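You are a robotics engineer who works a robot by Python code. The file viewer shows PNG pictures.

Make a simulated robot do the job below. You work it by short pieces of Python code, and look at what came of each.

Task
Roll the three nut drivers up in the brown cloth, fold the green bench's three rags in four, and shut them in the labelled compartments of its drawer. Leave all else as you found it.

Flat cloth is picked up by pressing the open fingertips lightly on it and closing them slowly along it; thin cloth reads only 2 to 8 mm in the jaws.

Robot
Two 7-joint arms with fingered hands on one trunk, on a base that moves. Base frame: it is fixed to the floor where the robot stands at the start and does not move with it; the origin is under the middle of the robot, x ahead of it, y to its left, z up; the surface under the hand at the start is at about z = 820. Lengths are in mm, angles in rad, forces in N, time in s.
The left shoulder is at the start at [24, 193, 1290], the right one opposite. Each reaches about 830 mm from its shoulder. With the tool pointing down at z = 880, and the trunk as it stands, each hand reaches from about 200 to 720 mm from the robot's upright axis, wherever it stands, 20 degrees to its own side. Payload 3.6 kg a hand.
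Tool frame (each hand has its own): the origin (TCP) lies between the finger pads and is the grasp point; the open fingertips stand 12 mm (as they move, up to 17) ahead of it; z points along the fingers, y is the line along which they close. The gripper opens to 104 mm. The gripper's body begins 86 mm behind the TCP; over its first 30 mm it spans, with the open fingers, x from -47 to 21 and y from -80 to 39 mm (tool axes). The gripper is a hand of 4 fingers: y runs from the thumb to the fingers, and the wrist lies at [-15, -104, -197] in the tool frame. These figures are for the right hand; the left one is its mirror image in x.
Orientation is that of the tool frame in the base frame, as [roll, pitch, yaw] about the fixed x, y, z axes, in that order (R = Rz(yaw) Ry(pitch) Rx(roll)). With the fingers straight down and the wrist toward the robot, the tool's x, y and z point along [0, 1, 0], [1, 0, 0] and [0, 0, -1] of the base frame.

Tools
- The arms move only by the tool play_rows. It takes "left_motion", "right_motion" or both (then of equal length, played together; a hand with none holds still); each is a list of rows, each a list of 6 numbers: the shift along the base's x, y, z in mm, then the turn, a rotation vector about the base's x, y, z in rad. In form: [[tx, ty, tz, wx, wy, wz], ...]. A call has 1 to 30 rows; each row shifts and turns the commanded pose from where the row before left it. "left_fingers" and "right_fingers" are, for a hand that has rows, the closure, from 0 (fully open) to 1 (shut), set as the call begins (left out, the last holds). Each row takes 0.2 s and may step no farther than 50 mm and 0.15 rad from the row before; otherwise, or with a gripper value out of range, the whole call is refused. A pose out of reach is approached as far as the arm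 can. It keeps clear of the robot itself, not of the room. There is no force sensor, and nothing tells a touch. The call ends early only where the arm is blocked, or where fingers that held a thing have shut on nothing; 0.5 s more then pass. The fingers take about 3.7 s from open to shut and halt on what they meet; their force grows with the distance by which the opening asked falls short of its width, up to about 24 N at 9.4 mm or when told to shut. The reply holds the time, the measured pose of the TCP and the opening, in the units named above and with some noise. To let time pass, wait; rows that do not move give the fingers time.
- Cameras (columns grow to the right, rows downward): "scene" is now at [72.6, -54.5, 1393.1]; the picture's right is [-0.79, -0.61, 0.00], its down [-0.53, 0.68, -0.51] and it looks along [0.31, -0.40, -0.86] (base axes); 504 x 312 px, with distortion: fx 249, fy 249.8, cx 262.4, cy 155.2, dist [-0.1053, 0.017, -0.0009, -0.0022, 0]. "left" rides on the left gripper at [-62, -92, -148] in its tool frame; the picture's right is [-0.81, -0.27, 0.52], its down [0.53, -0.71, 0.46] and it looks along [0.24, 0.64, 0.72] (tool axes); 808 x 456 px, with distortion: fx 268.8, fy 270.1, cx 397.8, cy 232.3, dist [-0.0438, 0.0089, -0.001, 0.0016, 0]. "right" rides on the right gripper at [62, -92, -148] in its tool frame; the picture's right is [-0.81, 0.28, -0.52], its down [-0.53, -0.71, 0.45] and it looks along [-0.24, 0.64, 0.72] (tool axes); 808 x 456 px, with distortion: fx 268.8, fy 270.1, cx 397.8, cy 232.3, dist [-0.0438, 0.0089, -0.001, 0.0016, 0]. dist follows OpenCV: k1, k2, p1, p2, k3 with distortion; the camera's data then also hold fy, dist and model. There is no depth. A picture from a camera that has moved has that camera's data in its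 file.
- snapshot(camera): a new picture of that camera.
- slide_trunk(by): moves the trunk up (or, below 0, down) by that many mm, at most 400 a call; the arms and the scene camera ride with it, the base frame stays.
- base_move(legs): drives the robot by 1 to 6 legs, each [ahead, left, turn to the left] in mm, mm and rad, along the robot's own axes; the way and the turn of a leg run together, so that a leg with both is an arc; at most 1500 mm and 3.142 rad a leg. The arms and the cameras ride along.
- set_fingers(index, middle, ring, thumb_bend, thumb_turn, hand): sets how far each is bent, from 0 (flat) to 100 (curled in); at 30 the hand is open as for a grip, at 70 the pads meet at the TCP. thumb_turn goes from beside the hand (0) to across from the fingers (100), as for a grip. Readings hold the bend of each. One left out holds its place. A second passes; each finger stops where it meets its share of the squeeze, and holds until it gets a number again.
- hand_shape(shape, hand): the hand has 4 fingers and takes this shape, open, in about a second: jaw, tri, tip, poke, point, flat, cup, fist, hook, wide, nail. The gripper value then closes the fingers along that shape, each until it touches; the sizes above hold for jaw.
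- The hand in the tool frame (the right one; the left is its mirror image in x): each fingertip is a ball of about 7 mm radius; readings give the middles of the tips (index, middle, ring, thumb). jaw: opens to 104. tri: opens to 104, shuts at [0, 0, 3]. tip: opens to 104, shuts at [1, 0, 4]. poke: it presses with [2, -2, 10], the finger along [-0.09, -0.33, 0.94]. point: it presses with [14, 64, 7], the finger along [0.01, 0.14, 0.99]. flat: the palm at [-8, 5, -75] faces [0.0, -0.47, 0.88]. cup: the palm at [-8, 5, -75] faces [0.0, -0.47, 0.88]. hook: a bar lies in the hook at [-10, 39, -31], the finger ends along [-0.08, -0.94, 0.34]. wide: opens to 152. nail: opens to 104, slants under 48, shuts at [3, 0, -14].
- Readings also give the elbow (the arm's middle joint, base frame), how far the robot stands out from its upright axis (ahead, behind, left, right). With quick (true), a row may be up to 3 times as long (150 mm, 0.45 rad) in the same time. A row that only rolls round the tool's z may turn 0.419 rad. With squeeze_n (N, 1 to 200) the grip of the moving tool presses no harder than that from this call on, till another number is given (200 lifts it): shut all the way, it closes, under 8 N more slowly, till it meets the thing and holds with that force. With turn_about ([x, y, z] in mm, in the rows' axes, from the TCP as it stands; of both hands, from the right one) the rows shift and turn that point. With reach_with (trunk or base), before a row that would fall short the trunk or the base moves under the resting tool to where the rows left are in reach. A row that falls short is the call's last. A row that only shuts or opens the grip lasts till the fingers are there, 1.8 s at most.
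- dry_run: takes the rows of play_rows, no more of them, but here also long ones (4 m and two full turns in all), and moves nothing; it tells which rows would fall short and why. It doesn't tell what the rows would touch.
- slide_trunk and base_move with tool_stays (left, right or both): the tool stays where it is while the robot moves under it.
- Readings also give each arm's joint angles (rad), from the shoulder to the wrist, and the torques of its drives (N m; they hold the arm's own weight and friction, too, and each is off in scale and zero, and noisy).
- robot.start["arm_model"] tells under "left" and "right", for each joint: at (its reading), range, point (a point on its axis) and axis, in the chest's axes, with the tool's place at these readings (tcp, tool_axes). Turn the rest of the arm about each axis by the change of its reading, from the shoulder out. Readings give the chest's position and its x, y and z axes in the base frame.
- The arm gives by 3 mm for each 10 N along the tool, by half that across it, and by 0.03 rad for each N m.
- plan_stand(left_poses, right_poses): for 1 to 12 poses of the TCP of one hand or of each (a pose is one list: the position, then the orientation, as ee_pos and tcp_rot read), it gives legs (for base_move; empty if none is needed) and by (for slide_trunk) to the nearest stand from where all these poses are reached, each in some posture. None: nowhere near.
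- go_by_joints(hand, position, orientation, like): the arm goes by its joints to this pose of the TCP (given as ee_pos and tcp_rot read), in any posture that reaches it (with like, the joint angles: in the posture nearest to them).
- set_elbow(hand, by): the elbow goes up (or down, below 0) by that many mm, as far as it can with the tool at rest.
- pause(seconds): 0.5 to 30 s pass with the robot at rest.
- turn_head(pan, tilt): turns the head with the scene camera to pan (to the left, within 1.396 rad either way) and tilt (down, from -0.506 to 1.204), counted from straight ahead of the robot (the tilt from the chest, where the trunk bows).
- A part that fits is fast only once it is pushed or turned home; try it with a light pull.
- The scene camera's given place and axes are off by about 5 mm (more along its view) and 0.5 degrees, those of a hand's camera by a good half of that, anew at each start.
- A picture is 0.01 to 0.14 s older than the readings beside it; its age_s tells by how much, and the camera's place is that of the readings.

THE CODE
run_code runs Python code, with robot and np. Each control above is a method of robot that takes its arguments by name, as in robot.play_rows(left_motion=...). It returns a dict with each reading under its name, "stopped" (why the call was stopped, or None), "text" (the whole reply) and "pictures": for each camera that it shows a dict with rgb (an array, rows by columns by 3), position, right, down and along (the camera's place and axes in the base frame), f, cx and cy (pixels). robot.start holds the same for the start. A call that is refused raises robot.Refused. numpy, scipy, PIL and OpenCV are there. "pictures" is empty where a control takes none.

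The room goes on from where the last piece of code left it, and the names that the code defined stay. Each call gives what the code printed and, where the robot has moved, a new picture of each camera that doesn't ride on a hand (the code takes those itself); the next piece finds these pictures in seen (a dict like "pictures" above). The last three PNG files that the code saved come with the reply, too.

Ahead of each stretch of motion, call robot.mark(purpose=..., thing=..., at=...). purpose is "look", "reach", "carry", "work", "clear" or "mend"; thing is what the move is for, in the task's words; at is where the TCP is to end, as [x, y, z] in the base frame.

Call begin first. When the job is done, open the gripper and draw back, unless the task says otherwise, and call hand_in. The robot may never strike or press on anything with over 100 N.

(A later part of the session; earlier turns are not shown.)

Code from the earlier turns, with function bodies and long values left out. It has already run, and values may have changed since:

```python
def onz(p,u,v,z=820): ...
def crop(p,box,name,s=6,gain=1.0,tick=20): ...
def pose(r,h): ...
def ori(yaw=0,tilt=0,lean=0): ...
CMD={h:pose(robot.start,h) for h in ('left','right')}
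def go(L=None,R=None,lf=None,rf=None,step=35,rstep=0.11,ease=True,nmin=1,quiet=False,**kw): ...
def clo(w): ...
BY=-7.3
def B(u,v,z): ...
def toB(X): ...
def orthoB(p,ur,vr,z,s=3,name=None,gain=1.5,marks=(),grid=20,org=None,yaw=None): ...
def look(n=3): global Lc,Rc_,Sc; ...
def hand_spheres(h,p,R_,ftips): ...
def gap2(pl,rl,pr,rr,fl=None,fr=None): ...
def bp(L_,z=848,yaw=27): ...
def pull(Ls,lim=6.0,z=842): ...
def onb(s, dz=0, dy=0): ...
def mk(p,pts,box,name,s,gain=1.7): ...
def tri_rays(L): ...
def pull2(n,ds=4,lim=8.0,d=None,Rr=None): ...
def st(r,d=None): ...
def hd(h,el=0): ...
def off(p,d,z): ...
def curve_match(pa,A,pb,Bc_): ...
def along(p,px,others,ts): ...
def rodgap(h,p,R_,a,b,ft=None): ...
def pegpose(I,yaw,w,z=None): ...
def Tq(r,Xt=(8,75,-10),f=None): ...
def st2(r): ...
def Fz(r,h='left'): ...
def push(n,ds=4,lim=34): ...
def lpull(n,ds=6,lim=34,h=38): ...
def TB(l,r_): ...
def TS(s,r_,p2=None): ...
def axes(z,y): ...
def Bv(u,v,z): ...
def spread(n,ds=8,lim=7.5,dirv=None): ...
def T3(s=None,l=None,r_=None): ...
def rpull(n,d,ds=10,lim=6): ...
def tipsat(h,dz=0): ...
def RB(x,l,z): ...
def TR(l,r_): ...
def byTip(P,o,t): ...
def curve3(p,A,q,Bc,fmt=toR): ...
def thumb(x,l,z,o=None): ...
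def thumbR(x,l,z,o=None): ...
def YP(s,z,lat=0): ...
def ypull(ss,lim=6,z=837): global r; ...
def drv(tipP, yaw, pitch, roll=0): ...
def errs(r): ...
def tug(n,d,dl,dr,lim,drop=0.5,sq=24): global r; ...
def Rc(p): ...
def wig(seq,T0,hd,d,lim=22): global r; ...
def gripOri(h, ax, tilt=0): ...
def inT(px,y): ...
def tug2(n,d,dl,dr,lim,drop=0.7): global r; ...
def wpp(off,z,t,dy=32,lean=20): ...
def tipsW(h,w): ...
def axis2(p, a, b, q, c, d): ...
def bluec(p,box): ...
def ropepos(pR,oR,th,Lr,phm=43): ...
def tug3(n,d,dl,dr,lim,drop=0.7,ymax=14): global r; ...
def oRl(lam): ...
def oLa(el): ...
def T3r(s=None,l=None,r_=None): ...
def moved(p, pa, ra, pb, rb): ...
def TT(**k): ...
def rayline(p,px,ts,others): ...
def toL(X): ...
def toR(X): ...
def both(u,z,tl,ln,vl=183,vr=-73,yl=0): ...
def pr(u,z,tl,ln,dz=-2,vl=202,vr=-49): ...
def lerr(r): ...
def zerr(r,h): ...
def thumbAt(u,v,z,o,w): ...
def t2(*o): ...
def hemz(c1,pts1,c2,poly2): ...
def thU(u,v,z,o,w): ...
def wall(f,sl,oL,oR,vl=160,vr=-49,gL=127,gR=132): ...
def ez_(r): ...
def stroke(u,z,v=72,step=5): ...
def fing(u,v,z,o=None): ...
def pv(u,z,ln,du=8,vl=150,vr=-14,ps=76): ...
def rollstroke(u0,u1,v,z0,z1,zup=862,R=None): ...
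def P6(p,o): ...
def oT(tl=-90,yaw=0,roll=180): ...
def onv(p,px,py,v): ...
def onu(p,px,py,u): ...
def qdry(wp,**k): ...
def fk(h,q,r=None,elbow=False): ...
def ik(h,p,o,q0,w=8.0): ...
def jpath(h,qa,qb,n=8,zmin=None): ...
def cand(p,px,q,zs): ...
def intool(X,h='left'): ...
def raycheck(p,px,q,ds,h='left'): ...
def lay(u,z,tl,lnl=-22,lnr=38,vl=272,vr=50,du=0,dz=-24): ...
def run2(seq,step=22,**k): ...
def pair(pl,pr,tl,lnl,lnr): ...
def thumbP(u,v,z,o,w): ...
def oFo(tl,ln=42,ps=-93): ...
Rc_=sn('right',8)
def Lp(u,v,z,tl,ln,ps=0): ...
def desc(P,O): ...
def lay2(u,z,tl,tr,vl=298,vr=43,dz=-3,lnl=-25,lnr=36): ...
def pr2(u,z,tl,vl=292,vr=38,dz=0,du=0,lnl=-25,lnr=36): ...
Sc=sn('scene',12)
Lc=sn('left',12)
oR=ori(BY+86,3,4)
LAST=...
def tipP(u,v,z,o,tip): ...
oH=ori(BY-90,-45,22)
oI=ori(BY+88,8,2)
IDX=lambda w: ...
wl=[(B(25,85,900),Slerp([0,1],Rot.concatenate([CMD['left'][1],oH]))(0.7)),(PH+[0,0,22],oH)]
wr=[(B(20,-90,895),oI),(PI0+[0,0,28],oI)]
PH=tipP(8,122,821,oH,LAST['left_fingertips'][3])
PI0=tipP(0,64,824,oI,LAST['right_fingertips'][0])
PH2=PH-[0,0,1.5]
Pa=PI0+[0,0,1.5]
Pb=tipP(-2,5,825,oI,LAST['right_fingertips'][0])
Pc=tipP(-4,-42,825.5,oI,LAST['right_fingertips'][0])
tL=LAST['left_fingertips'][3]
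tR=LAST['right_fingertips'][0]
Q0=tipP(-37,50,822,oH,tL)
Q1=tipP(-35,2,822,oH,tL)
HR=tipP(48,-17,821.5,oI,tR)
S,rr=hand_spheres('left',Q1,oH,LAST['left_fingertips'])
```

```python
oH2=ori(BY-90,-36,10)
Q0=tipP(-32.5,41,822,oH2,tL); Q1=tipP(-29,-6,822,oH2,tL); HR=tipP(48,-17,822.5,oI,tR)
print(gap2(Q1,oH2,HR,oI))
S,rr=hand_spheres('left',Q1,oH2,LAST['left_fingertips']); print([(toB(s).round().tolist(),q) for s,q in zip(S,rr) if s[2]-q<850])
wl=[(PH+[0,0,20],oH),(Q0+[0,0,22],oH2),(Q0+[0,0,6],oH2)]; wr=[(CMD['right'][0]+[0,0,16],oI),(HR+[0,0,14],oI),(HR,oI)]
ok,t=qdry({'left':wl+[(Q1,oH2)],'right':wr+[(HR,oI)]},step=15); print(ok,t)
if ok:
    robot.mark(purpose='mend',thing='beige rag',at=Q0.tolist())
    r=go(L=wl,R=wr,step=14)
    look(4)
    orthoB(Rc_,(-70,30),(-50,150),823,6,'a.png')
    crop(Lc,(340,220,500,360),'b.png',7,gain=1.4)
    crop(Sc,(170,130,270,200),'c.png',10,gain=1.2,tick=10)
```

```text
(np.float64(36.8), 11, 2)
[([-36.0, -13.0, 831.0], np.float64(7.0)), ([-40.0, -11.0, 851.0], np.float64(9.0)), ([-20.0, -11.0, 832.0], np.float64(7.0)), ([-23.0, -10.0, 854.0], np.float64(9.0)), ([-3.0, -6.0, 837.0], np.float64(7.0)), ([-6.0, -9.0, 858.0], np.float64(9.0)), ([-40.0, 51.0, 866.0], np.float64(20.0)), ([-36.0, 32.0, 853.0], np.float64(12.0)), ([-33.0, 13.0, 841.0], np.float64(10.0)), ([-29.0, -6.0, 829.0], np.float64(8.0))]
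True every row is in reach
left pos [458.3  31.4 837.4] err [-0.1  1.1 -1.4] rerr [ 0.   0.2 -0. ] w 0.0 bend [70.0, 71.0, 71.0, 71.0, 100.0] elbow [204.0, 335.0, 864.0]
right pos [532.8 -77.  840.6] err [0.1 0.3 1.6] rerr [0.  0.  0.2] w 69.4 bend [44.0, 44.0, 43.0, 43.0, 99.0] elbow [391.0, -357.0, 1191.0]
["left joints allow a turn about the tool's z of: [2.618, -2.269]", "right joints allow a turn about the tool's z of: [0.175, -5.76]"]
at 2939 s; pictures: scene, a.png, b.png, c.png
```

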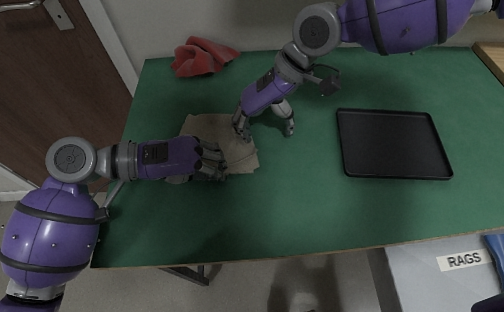

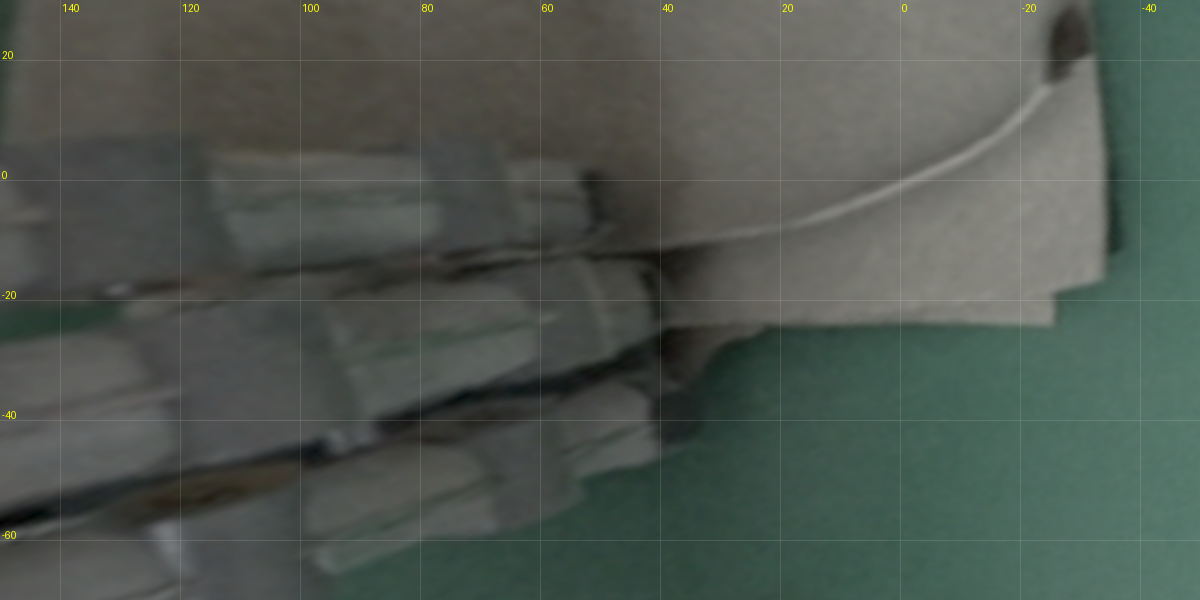

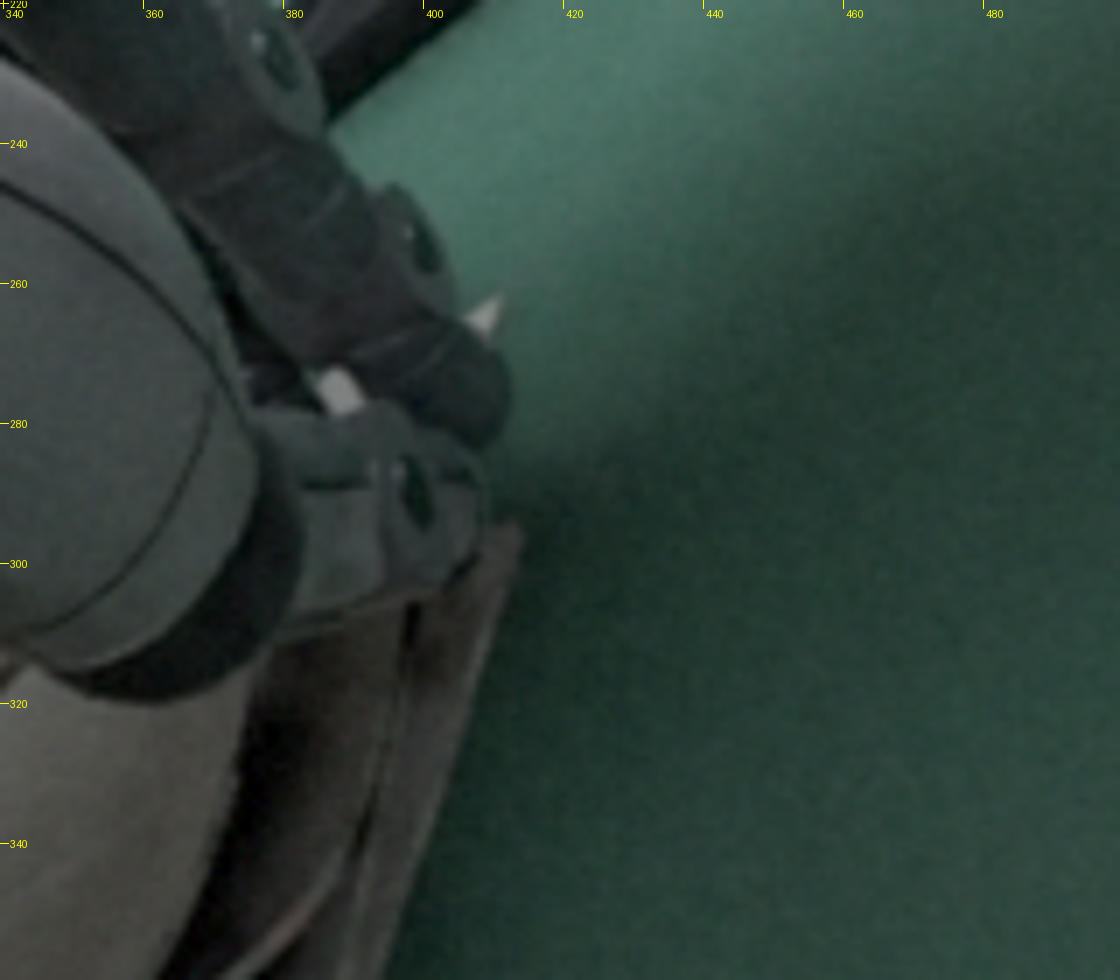

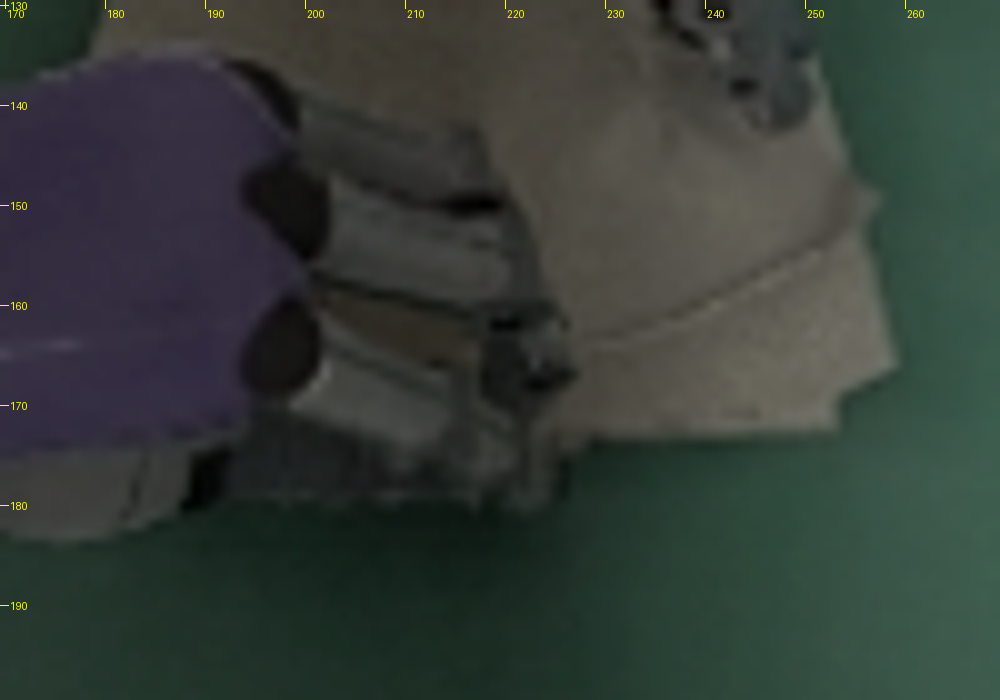

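```python
print('wedge corner',toB(onz(Lc,413,296,823)).round(1),'hem',toB(onz(Lc,398.5,308,824)).round(1),'outer hem',toB(onz(Lc,409,312,823)).round(1))
p,o=pose(LAST,'left'); print('thumb',toB(p+o.apply(LAST['left_fingertips'][3])).round(1))
oH3=ori(BY-90,-41,17)
uw=toB(onz(Lc,413,296,823))
Q0=tipP(uw[0]+3,uw[1]+3,822,oH3,tL); Q1=tipP(uw[0]+7,uw[1]-44,822,oH3,tL)
S,rr=hand_spheres('left',Q1,oH3,LAST['left_fingertips']); print([(toB(s).round().tolist(),q) for s,q in zip(S,rr) if s[2]-q<850])
```

```text
wedge corner [-40.3  42.  823. ] hem [-28.3  46.7 824. ] outer hem [-39.1  58.3 823. ]
thumb [-33.7  44.  833.3]
[([-40.0, -9.0, 831.0], np.float64(7.0)), ([-46.0, -6.0, 851.0], np.float64(9.0)), ([-24.0, -6.0, 834.0], np.float64(7.0)), ([-29.0, -4.0, 855.0], np.float64(9.0)), ([-10.0, -2.0, 841.0], np.float64(7.0)), ([-138.0, 146.0, 865.0], np.float64(22.0)), ([-60.0, 82.0, 872.0], np.float64(22.0)), ([-52.0, 58.0, 859.0], np.float64(20.0)), ([-46.0, 38.0, 849.0], np.float64(12.0)), ([-40.0, 19.0, 839.0], np.float64(10.0)), ([-34.0, -0.0, 828.0], np.float64(8.0))]
at 2939 s; pictures: none, as the robot has not moved
```

```python
Q0=tipP(-36.5,44,823,oH3,tL); Q1=tipP(-34,-4,823,oH3,tL)
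r=go(L=[(Q0,oH3)],step=4)
r=go(L=[(Q1,oH3)],step=6)
look(4)
orthoB(Rc_,(-70,60),(-50,160),823,5,'a.png')
crop(Lc,(300,220,500,420),'b.png',5,gain=1.4)
crop(Sc,(150,100,290,200),'c.png',8,gain=1.2,tick=10)
```

```text
left pos [455.4  36.  834. ] err [0.8 2.1 0.3] rerr [-0.1  0.   0.3] w 0.0 bend [70.0, 71.0, 72.0, 70.0, 100.0] elbow [167.0, 330.0, 854.0]
["left joints allow a turn about the tool's z of: [4.189, -1.571]"]
left pos [456.4  23.1 835.2] err [ 5.4 37.1  1.5] rerr [ 0.9 -0.4  1. ] w 0.0 bend [71.0, 71.0, 72.0, 70.0, 100.0] elbow [170.0, 325.0, 852.0]
STOPPED stopped in row 6 (left hand): the arm was blocked; the commanded pose is now the measured one
["left joints allow a turn about the tool's z of: [4.189, -1.396]", 'stopped in row 6 (left hand): the arm was blocked; the commanded pose is now the measured one']
at 2943 s; pictures: scene, a.png, b.png, c.png
```

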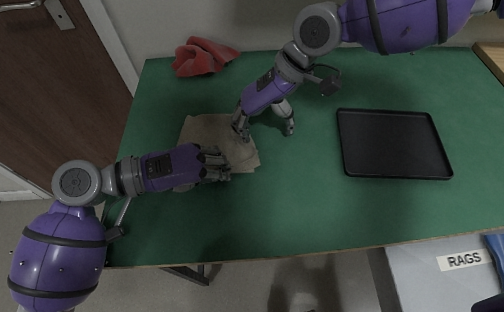

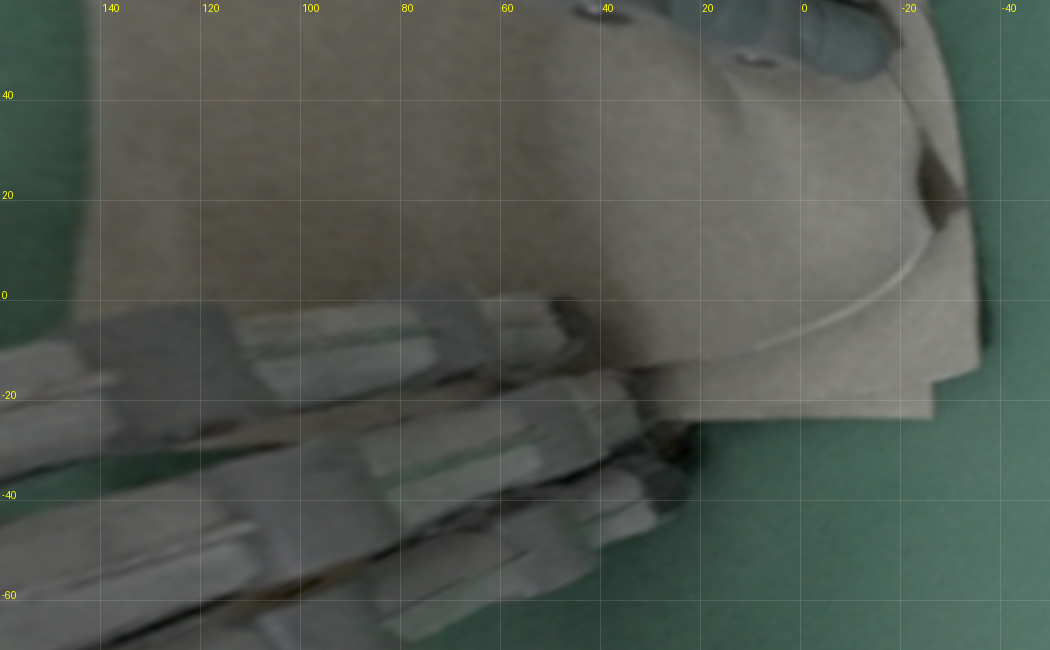

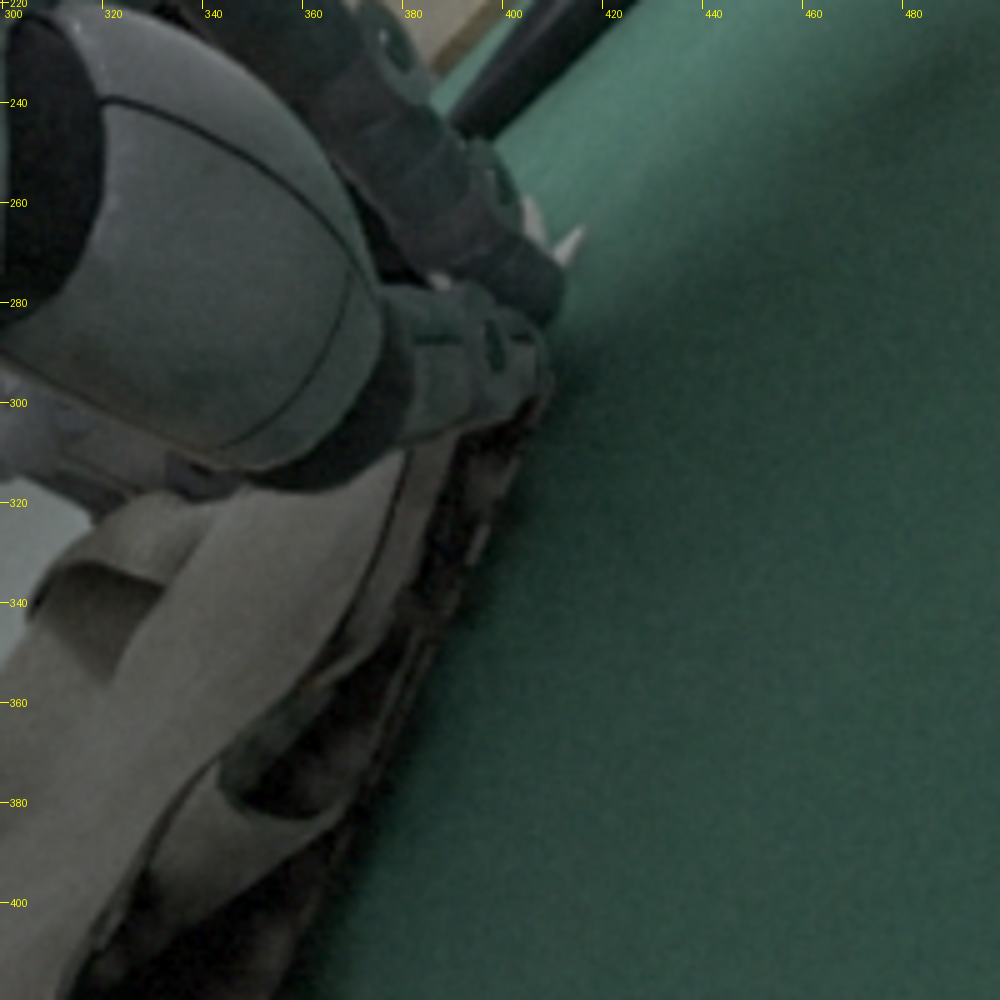

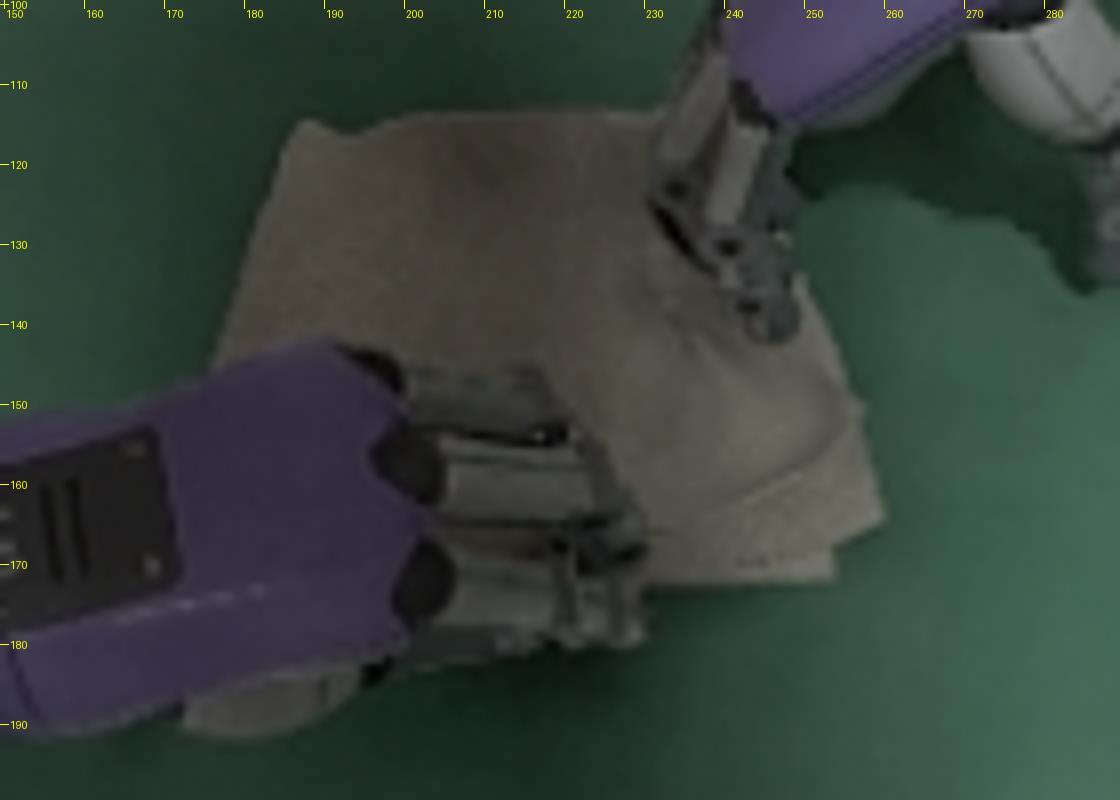

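```python
p,o=pose(LAST,'left'); Wr=p+o.apply([15,-104,-197]); El=np.array(LAST['left_elbow'])
print('wrist',toB(Wr).round(),'elbow',toB(El).round(),'cam',toB(p+o.apply([-62,-92,-148])).round())
for f in np.linspace(0,1,6): 
    X=toB(Wr*(1-f)+El*f); print(f,X.round(), round(np.linalg.norm(X-np.array([max(X[0],-183),min(X[1],256),820]))))
print(LAST['left_joint torques'],np.round(LAST['left_joint angles'],2))
crop(Sc,(0,130,240,312),'a.png',5,gain=1.4)
crop(Rc_,(300,0,620,160),'b.png',4,gain=1.5)
```

```text
wrist [-83. 234. 916.] elbow [-358.  294.  852.] cam [-141.  179.  870.]
0.0 [-83. 234. 916.] 96
0.2 [-138.  246.  903.] 83
0.4 [-193.  258.  890.] 71
0.6000000000000001 [-248.  270.  877.] 88
0.8 [-303.  282.  865.] 131
1.0 [-358.  294.  852.] 182
[6.25, -0.51, 1.77, 3.72, 0.92, 0.57, -0.2] [ 0.57  0.46 -0.22  1.98  1.68 -1.16 -1.36]
at 2943 s; pictures: a.png, b.png
```

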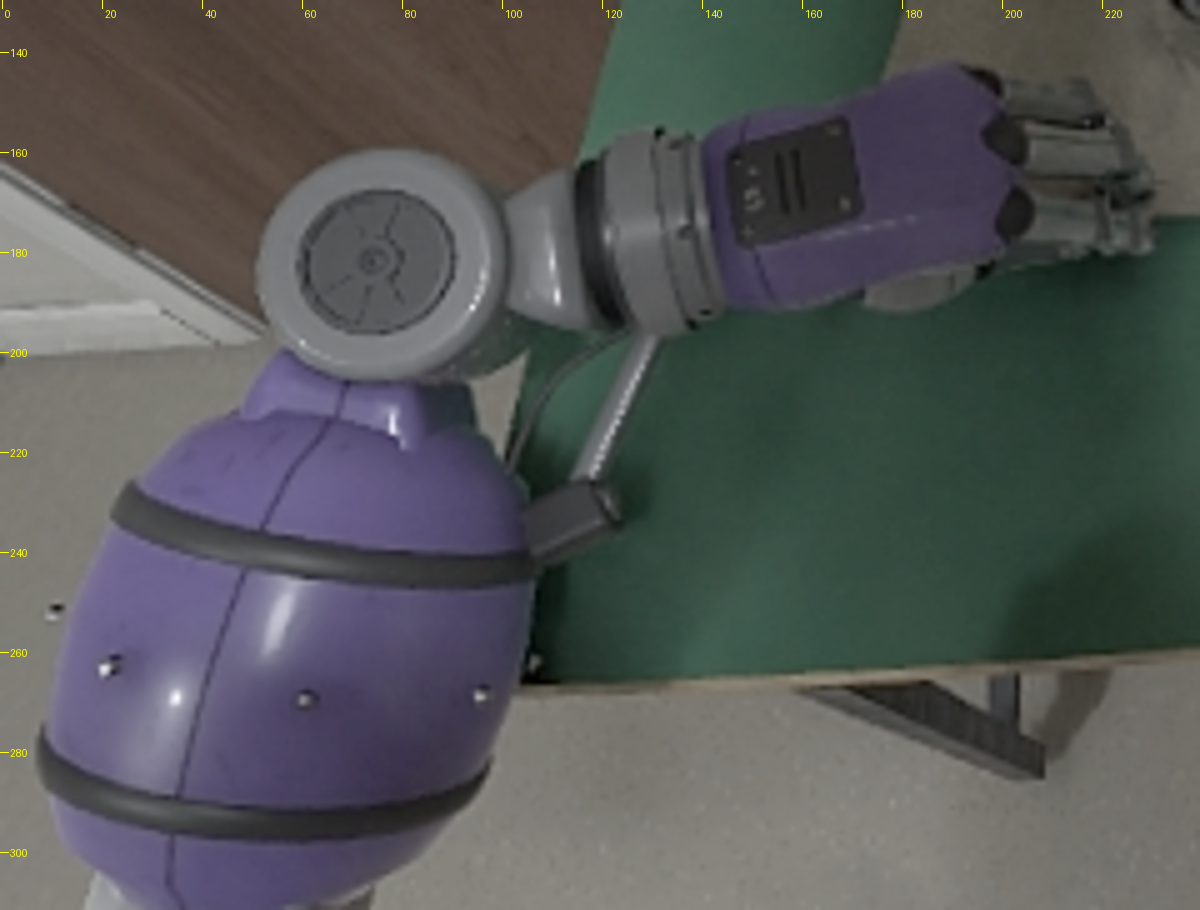

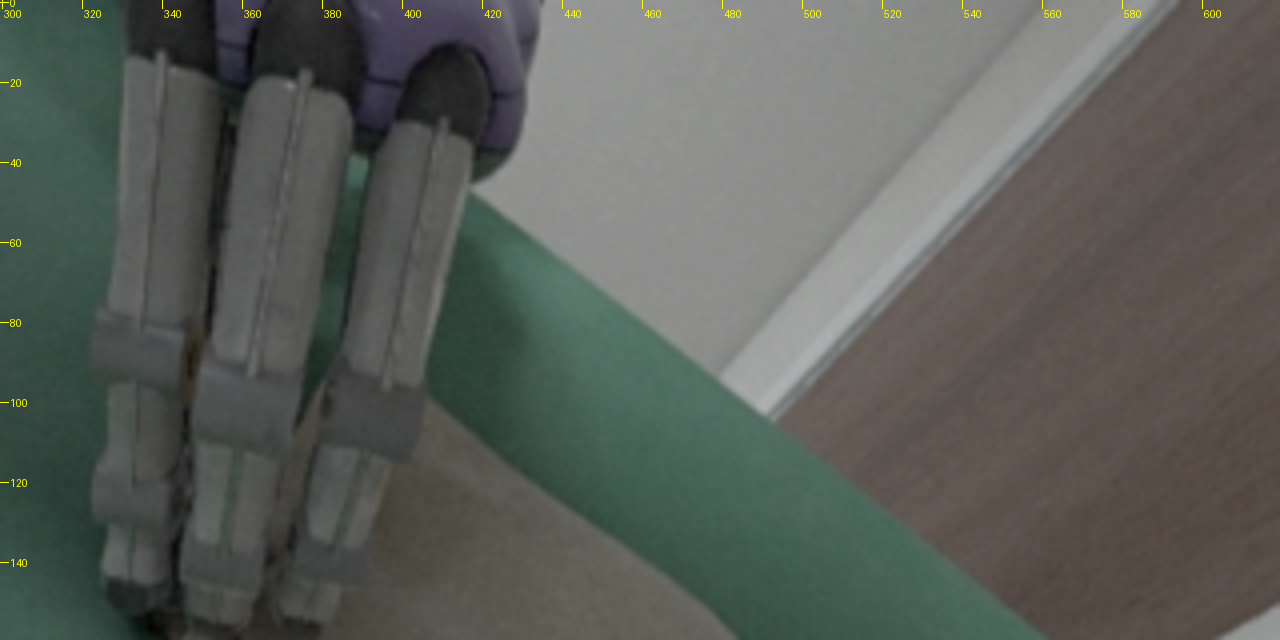

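```python
def fore(h):
    p,o=pose(LAST,h); Wr=p+o.apply([15 if h=='left' else -15,-104,-197]); El=np.array(LAST[h+'_elbow']); d=[]
    for f in np.linspace(0,1,11):
        X=toB(Wr*(1-f)+El*f); d.append(np.linalg.norm(X-np.array([max(X[0],-183),min(X[1],256),820])))
    return round(min(d))
print(CMD['left'][0].round(1),LAST['left_ee_pos'])
robot.mark(purpose='mend',thing='beige rag',at=Q1.tolist())
r=robot.set_elbow(hand='left',by=130); LAST=r
print(r['stopped'],r['left_elbow'],r['left_ee_pos'],fore('left'),r['left_joint torques'])
p,o=pose(LAST,'left'); print('thumb',toB(p+o.apply(LAST['left_fingertips'][3])).round(1))
```

```text
[456.4  23.1 835.2] [456.4, 23.1, 835.2]
None [244.0, 439.0, 976.0] [456.2, 23.3, 834.3] 94 [7.36, 4.05, 5.64, 2.74, 0.56, -0.05, -0.13]
thumb [-34.   35.1 829.2]
at 2944 s; pictures: scene
```

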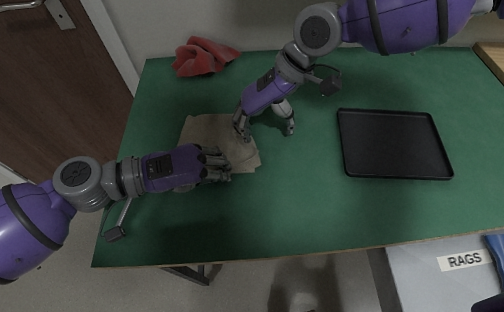

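```python
Qm=tipP(-35,30,823,oH3,tL); Q1=tipP(-33,-3,823,oH3,tL)
r=go(L=[(Qm,oH3),(Q1,oH3)],step=6)
print(fore('left'))
look(4)
orthoB(Rc_,(-70,60),(-50,160),823,5,'a.png')
crop(Lc,(300,220,500,420),'b.png',5,gain=1.4)
crop(Sc,(150,100,290,200),'c.png',8,gain=1.2,tick=10)
```

```text
left pos [452.7 -10.9 833.9] err [0.6 2.2 0.2] rerr [-0.1 -0.2  0.2] w 0.0 bend [71.0, 71.0, 72.0, 71.0, 100.0] elbow [262.0, 423.0, 966.0]
["left joints allow a turn about the tool's z of: [4.363, -1.571]"]
91
at 2946 s; pictures: scene, a.png, b.png, c.png
```

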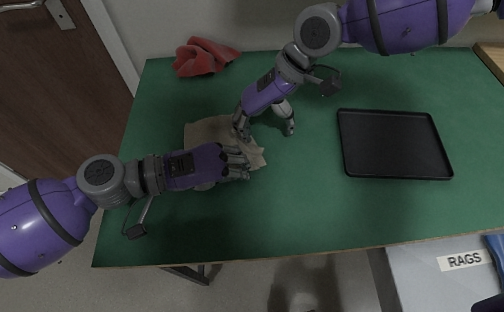

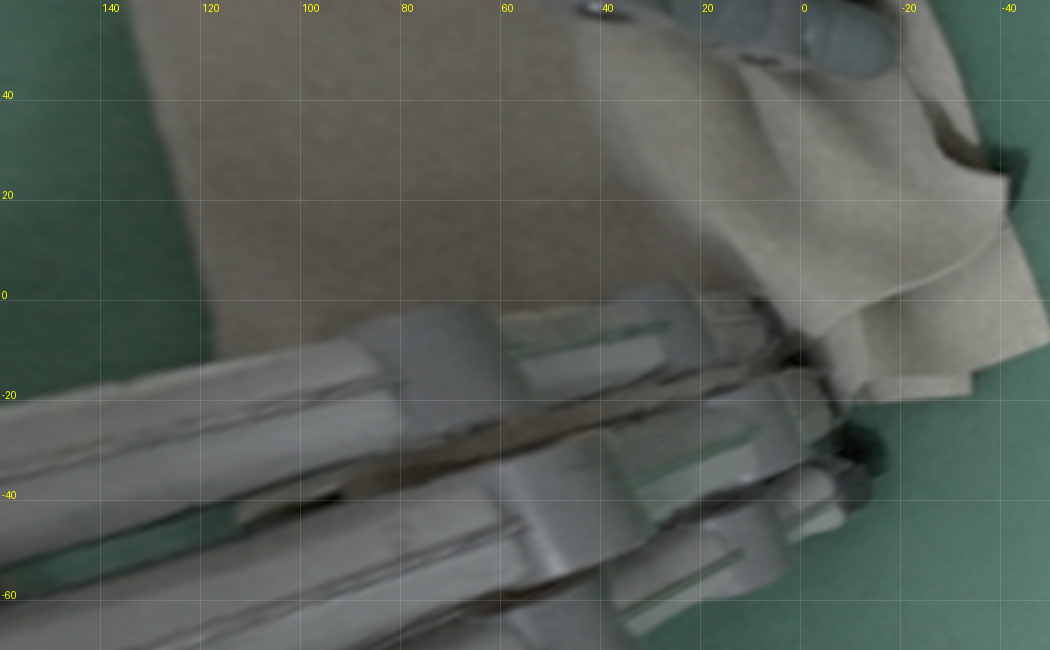

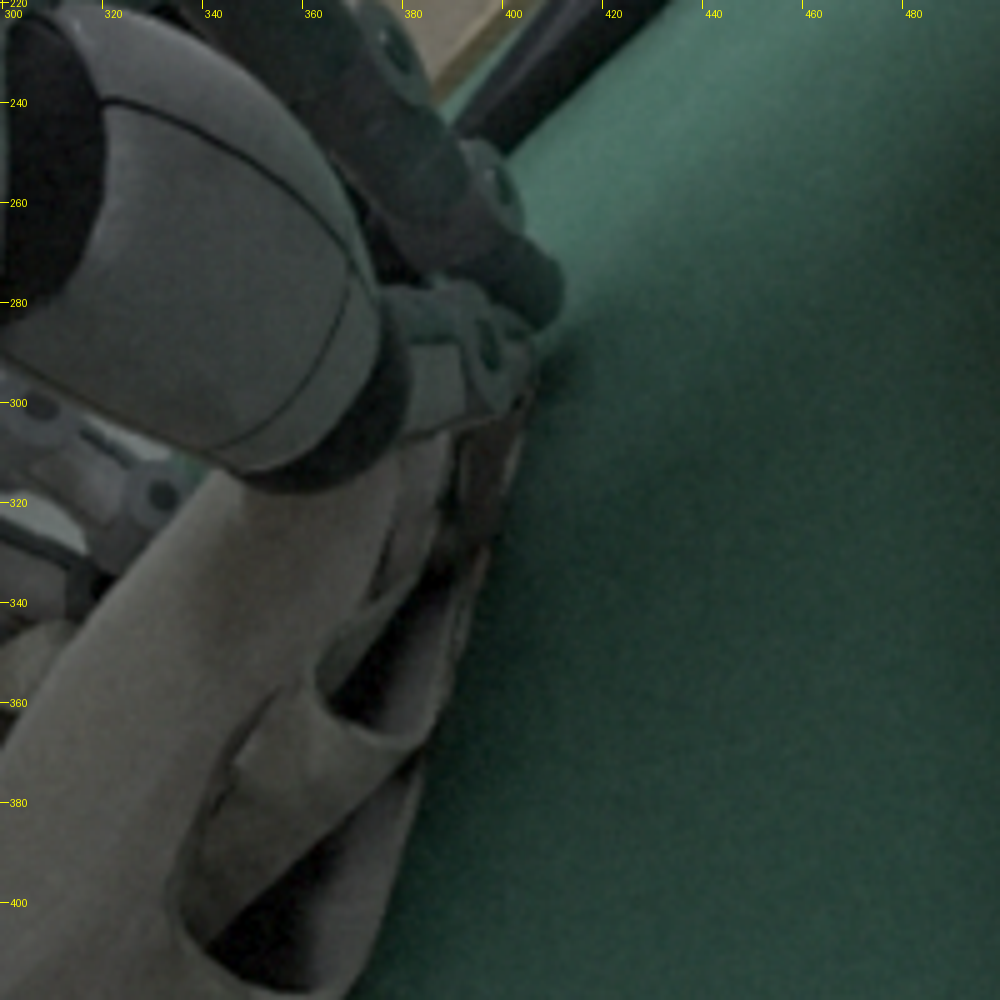

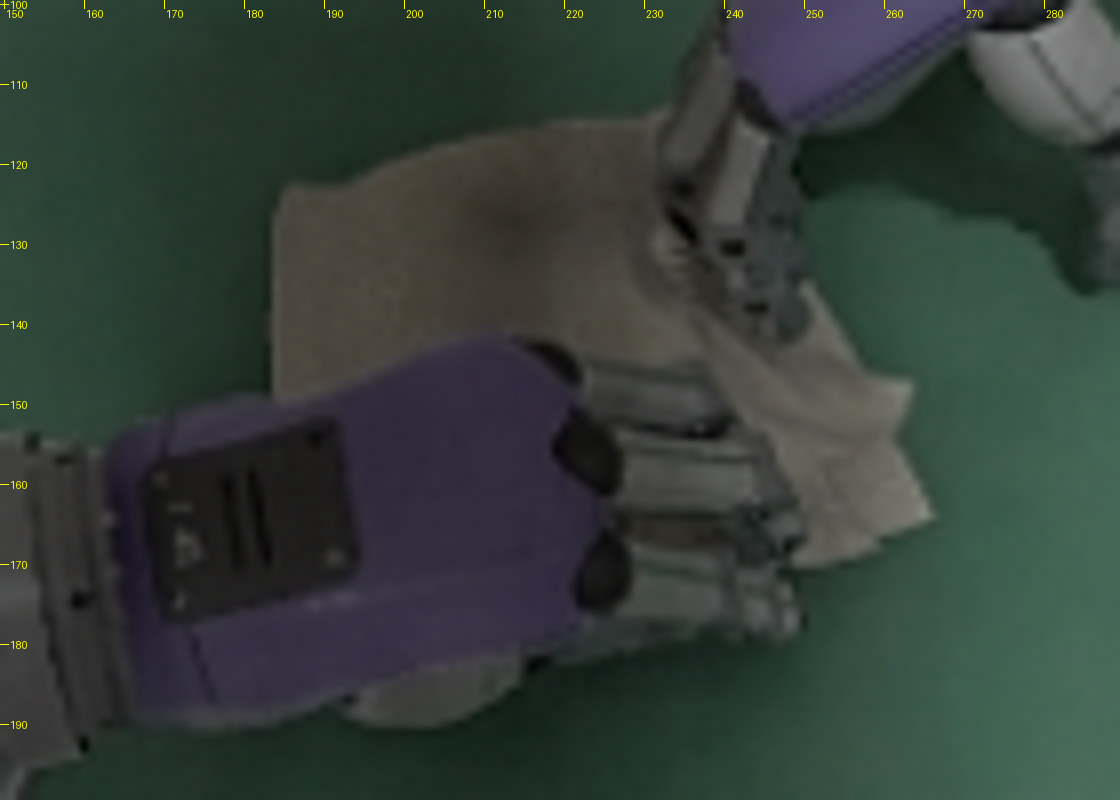

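```python
oW=ori(BY-60,-25,0)
wl=[(CMD['left'][0]+[0,0,30],oH3),(B(-60,150,905),ori(BY-75,-30,8)),(B(-70,290,935),oW)]
wr=[(CMD['right'][0]+[0,0,25],oI),(B(48,-30,885),oR),(B(45,10,915),oR)]
ok,t=qdry({'left':wl,'right':wr},step=22); print(ok,t,[gap2(*a,*b)[0] for a,b in zip(wl,wr)])
if ok:
    robot.mark(purpose='clear',thing='beige rag',at=wl[-1][0].tolist())
    r=go(L=wl,R=wr,step=22,rf=clo(44))
    look(4)
    orthoB(Rc_,(-80,150),(-70,170),826,4,'a.png')
    crop(Rc_,(240,100,560,400),'b.png',3,gain=1.4)
    crop(Sc,(150,90,300,210),'c.png',8,gain=1.2,tick=10)
```

```text
True every row is in reach [np.float64(43.7), np.float64(142.1), np.float64(235.6)]
left pos [455.4 285.1 933.7] err [ 0.1  1.2 -1.3] rerr [-0.1 -0.  -0.1] w 0.0 bend [70.0, 71.0, 71.0, 69.0, 100.0] elbow [129.0, 506.0, 1153.0]
right pos [534.3  -7.7 913.7] err [ 0.5  0.7 -1.3] rerr [-0.1  0.1 -0.2] w 43.4 bend [53.0, 53.0, 53.0, 54.0, 100.0] elbow [397.0, -331.0, 1222.0]
["left joints allow a turn about the tool's z of: [2.618, -1.396]", "right joints allow a turn about the tool's z of: [0.349, -5.934]"]
at 2950 s; pictures: scene, a.png, b.png, c.png
```

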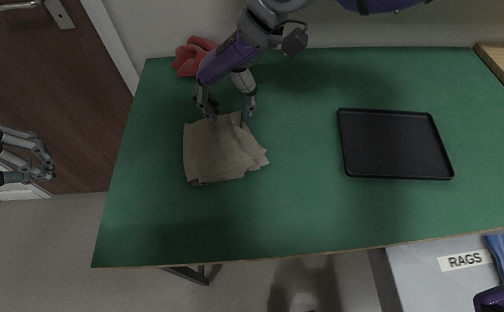

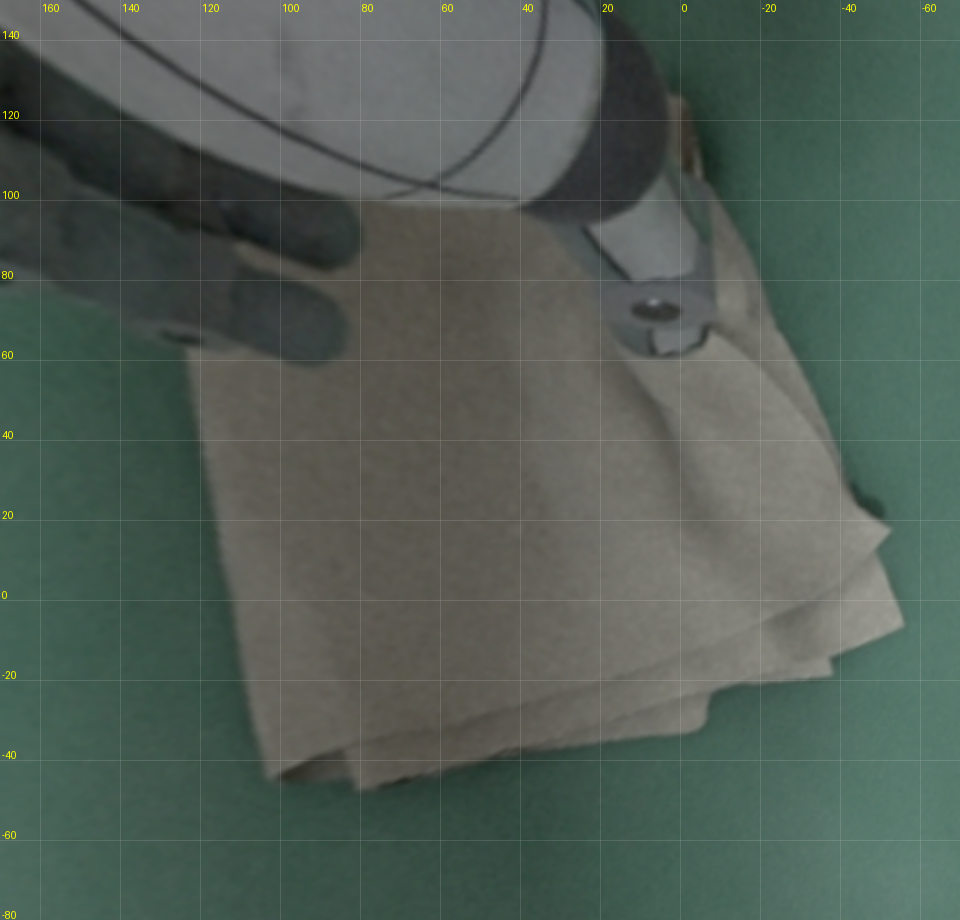

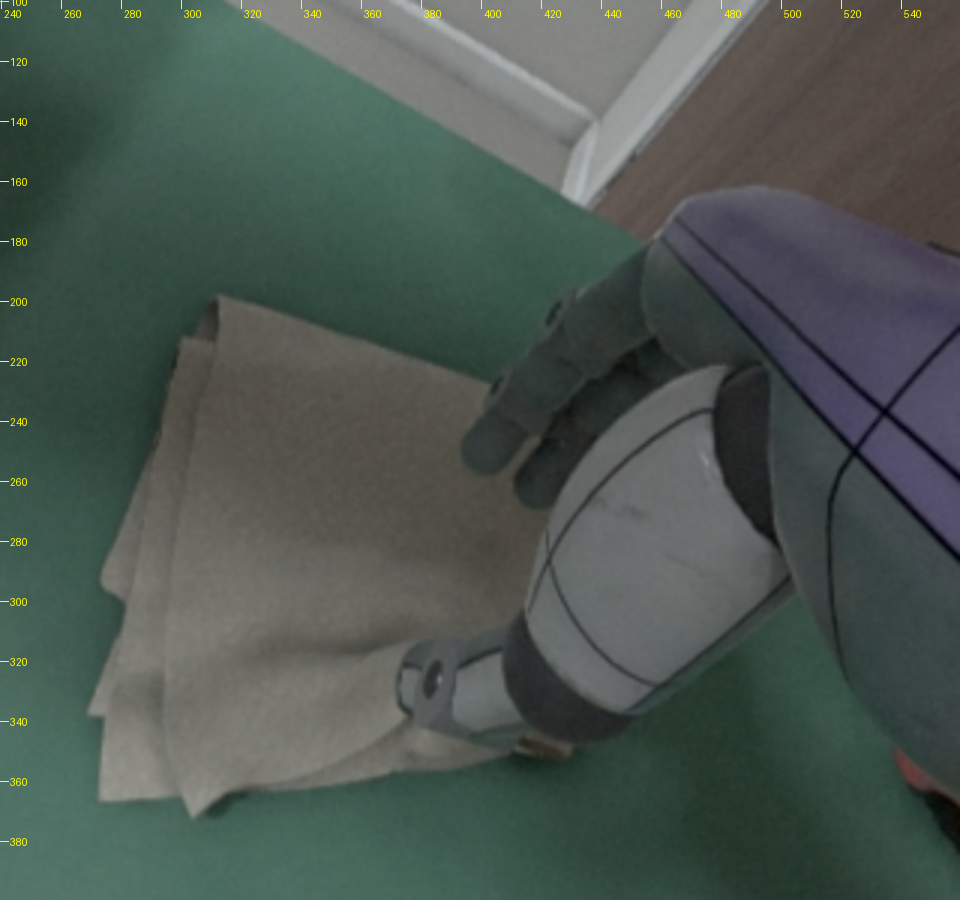

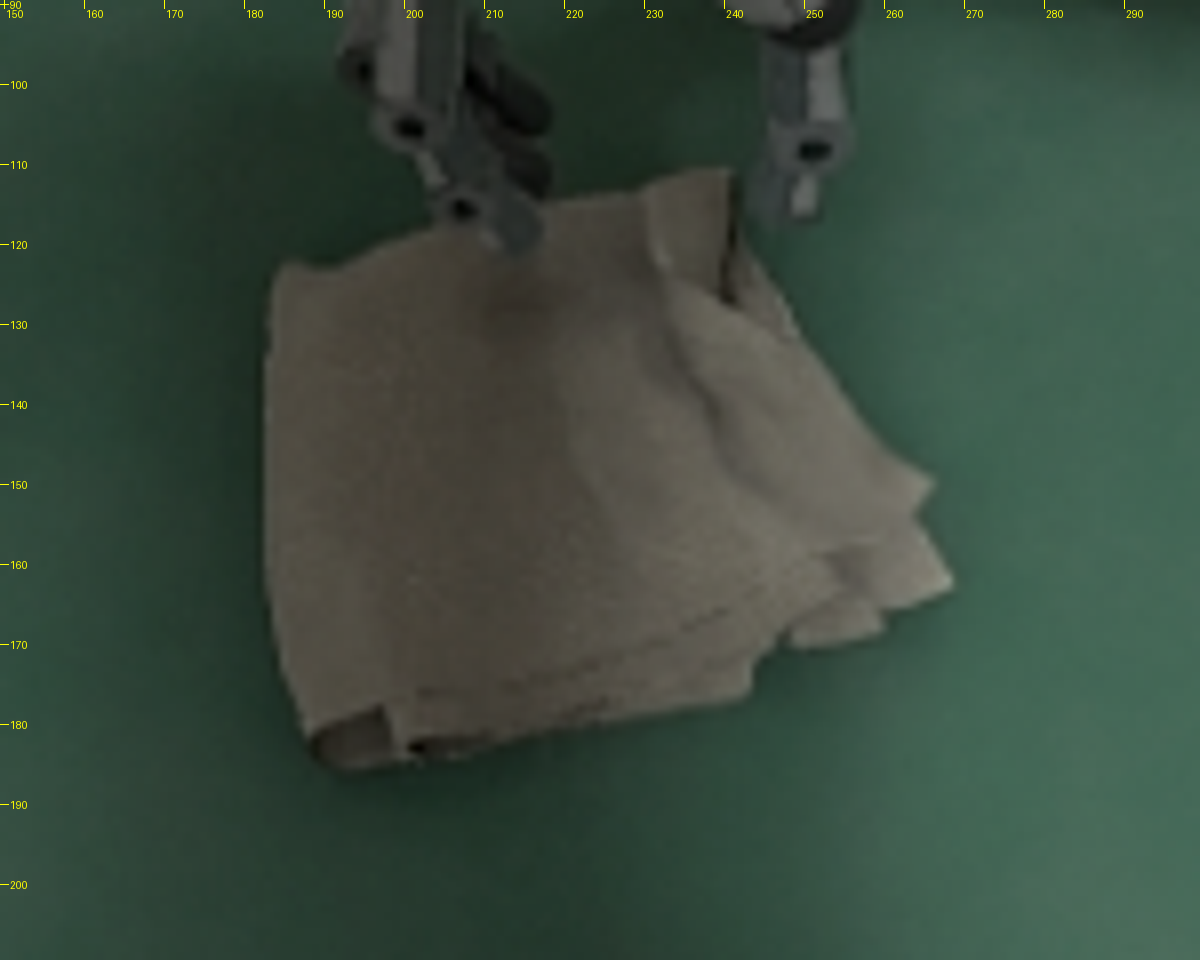

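```python
oP=ori(BY+98,3,4); d=np.array([np.cos(np.radians(98)),np.sin(np.radians(98))])
c=np.array([27,118.])-9*d
P0=B(c[0],c[1],832.3); c2=c-17*d; P1=B(c2[0],c2[1],832.6)
ok,t=qdry({'right':[(P0+[0,0,30],oP),(P0,oP),(P1,oP),(P1+[0,0,175],oP)]},step=15); print(ok,t)
if ok:
    robot.mark(purpose='reach',thing='beige rag',at=P0.tolist())
    r=go(R=[(P0+[0,0,30],oP),(P0,oP)],step=16,rf=clo(44))
    look(3)
    crop(Rc_,(280,150,500,380),'b.png',4,gain=1.4)
    crop(Lc,(330,130,600,330),'a.png',4,gain=1.4)
```

```text
True every row is in reach
right pos [530.3  93.8 834.2] err [0.5 1.8 1.9] rerr [ 0.4  0.2 -0. ] w 43.7 bend [53.0, 54.0, 53.0, 54.0, 100.0] elbow [440.0, -235.0, 1153.0]
["right joints allow a turn about the tool's z of: [0.349, -1.222]"]
at 2953 s; pictures: scene, b.png, a.png
```

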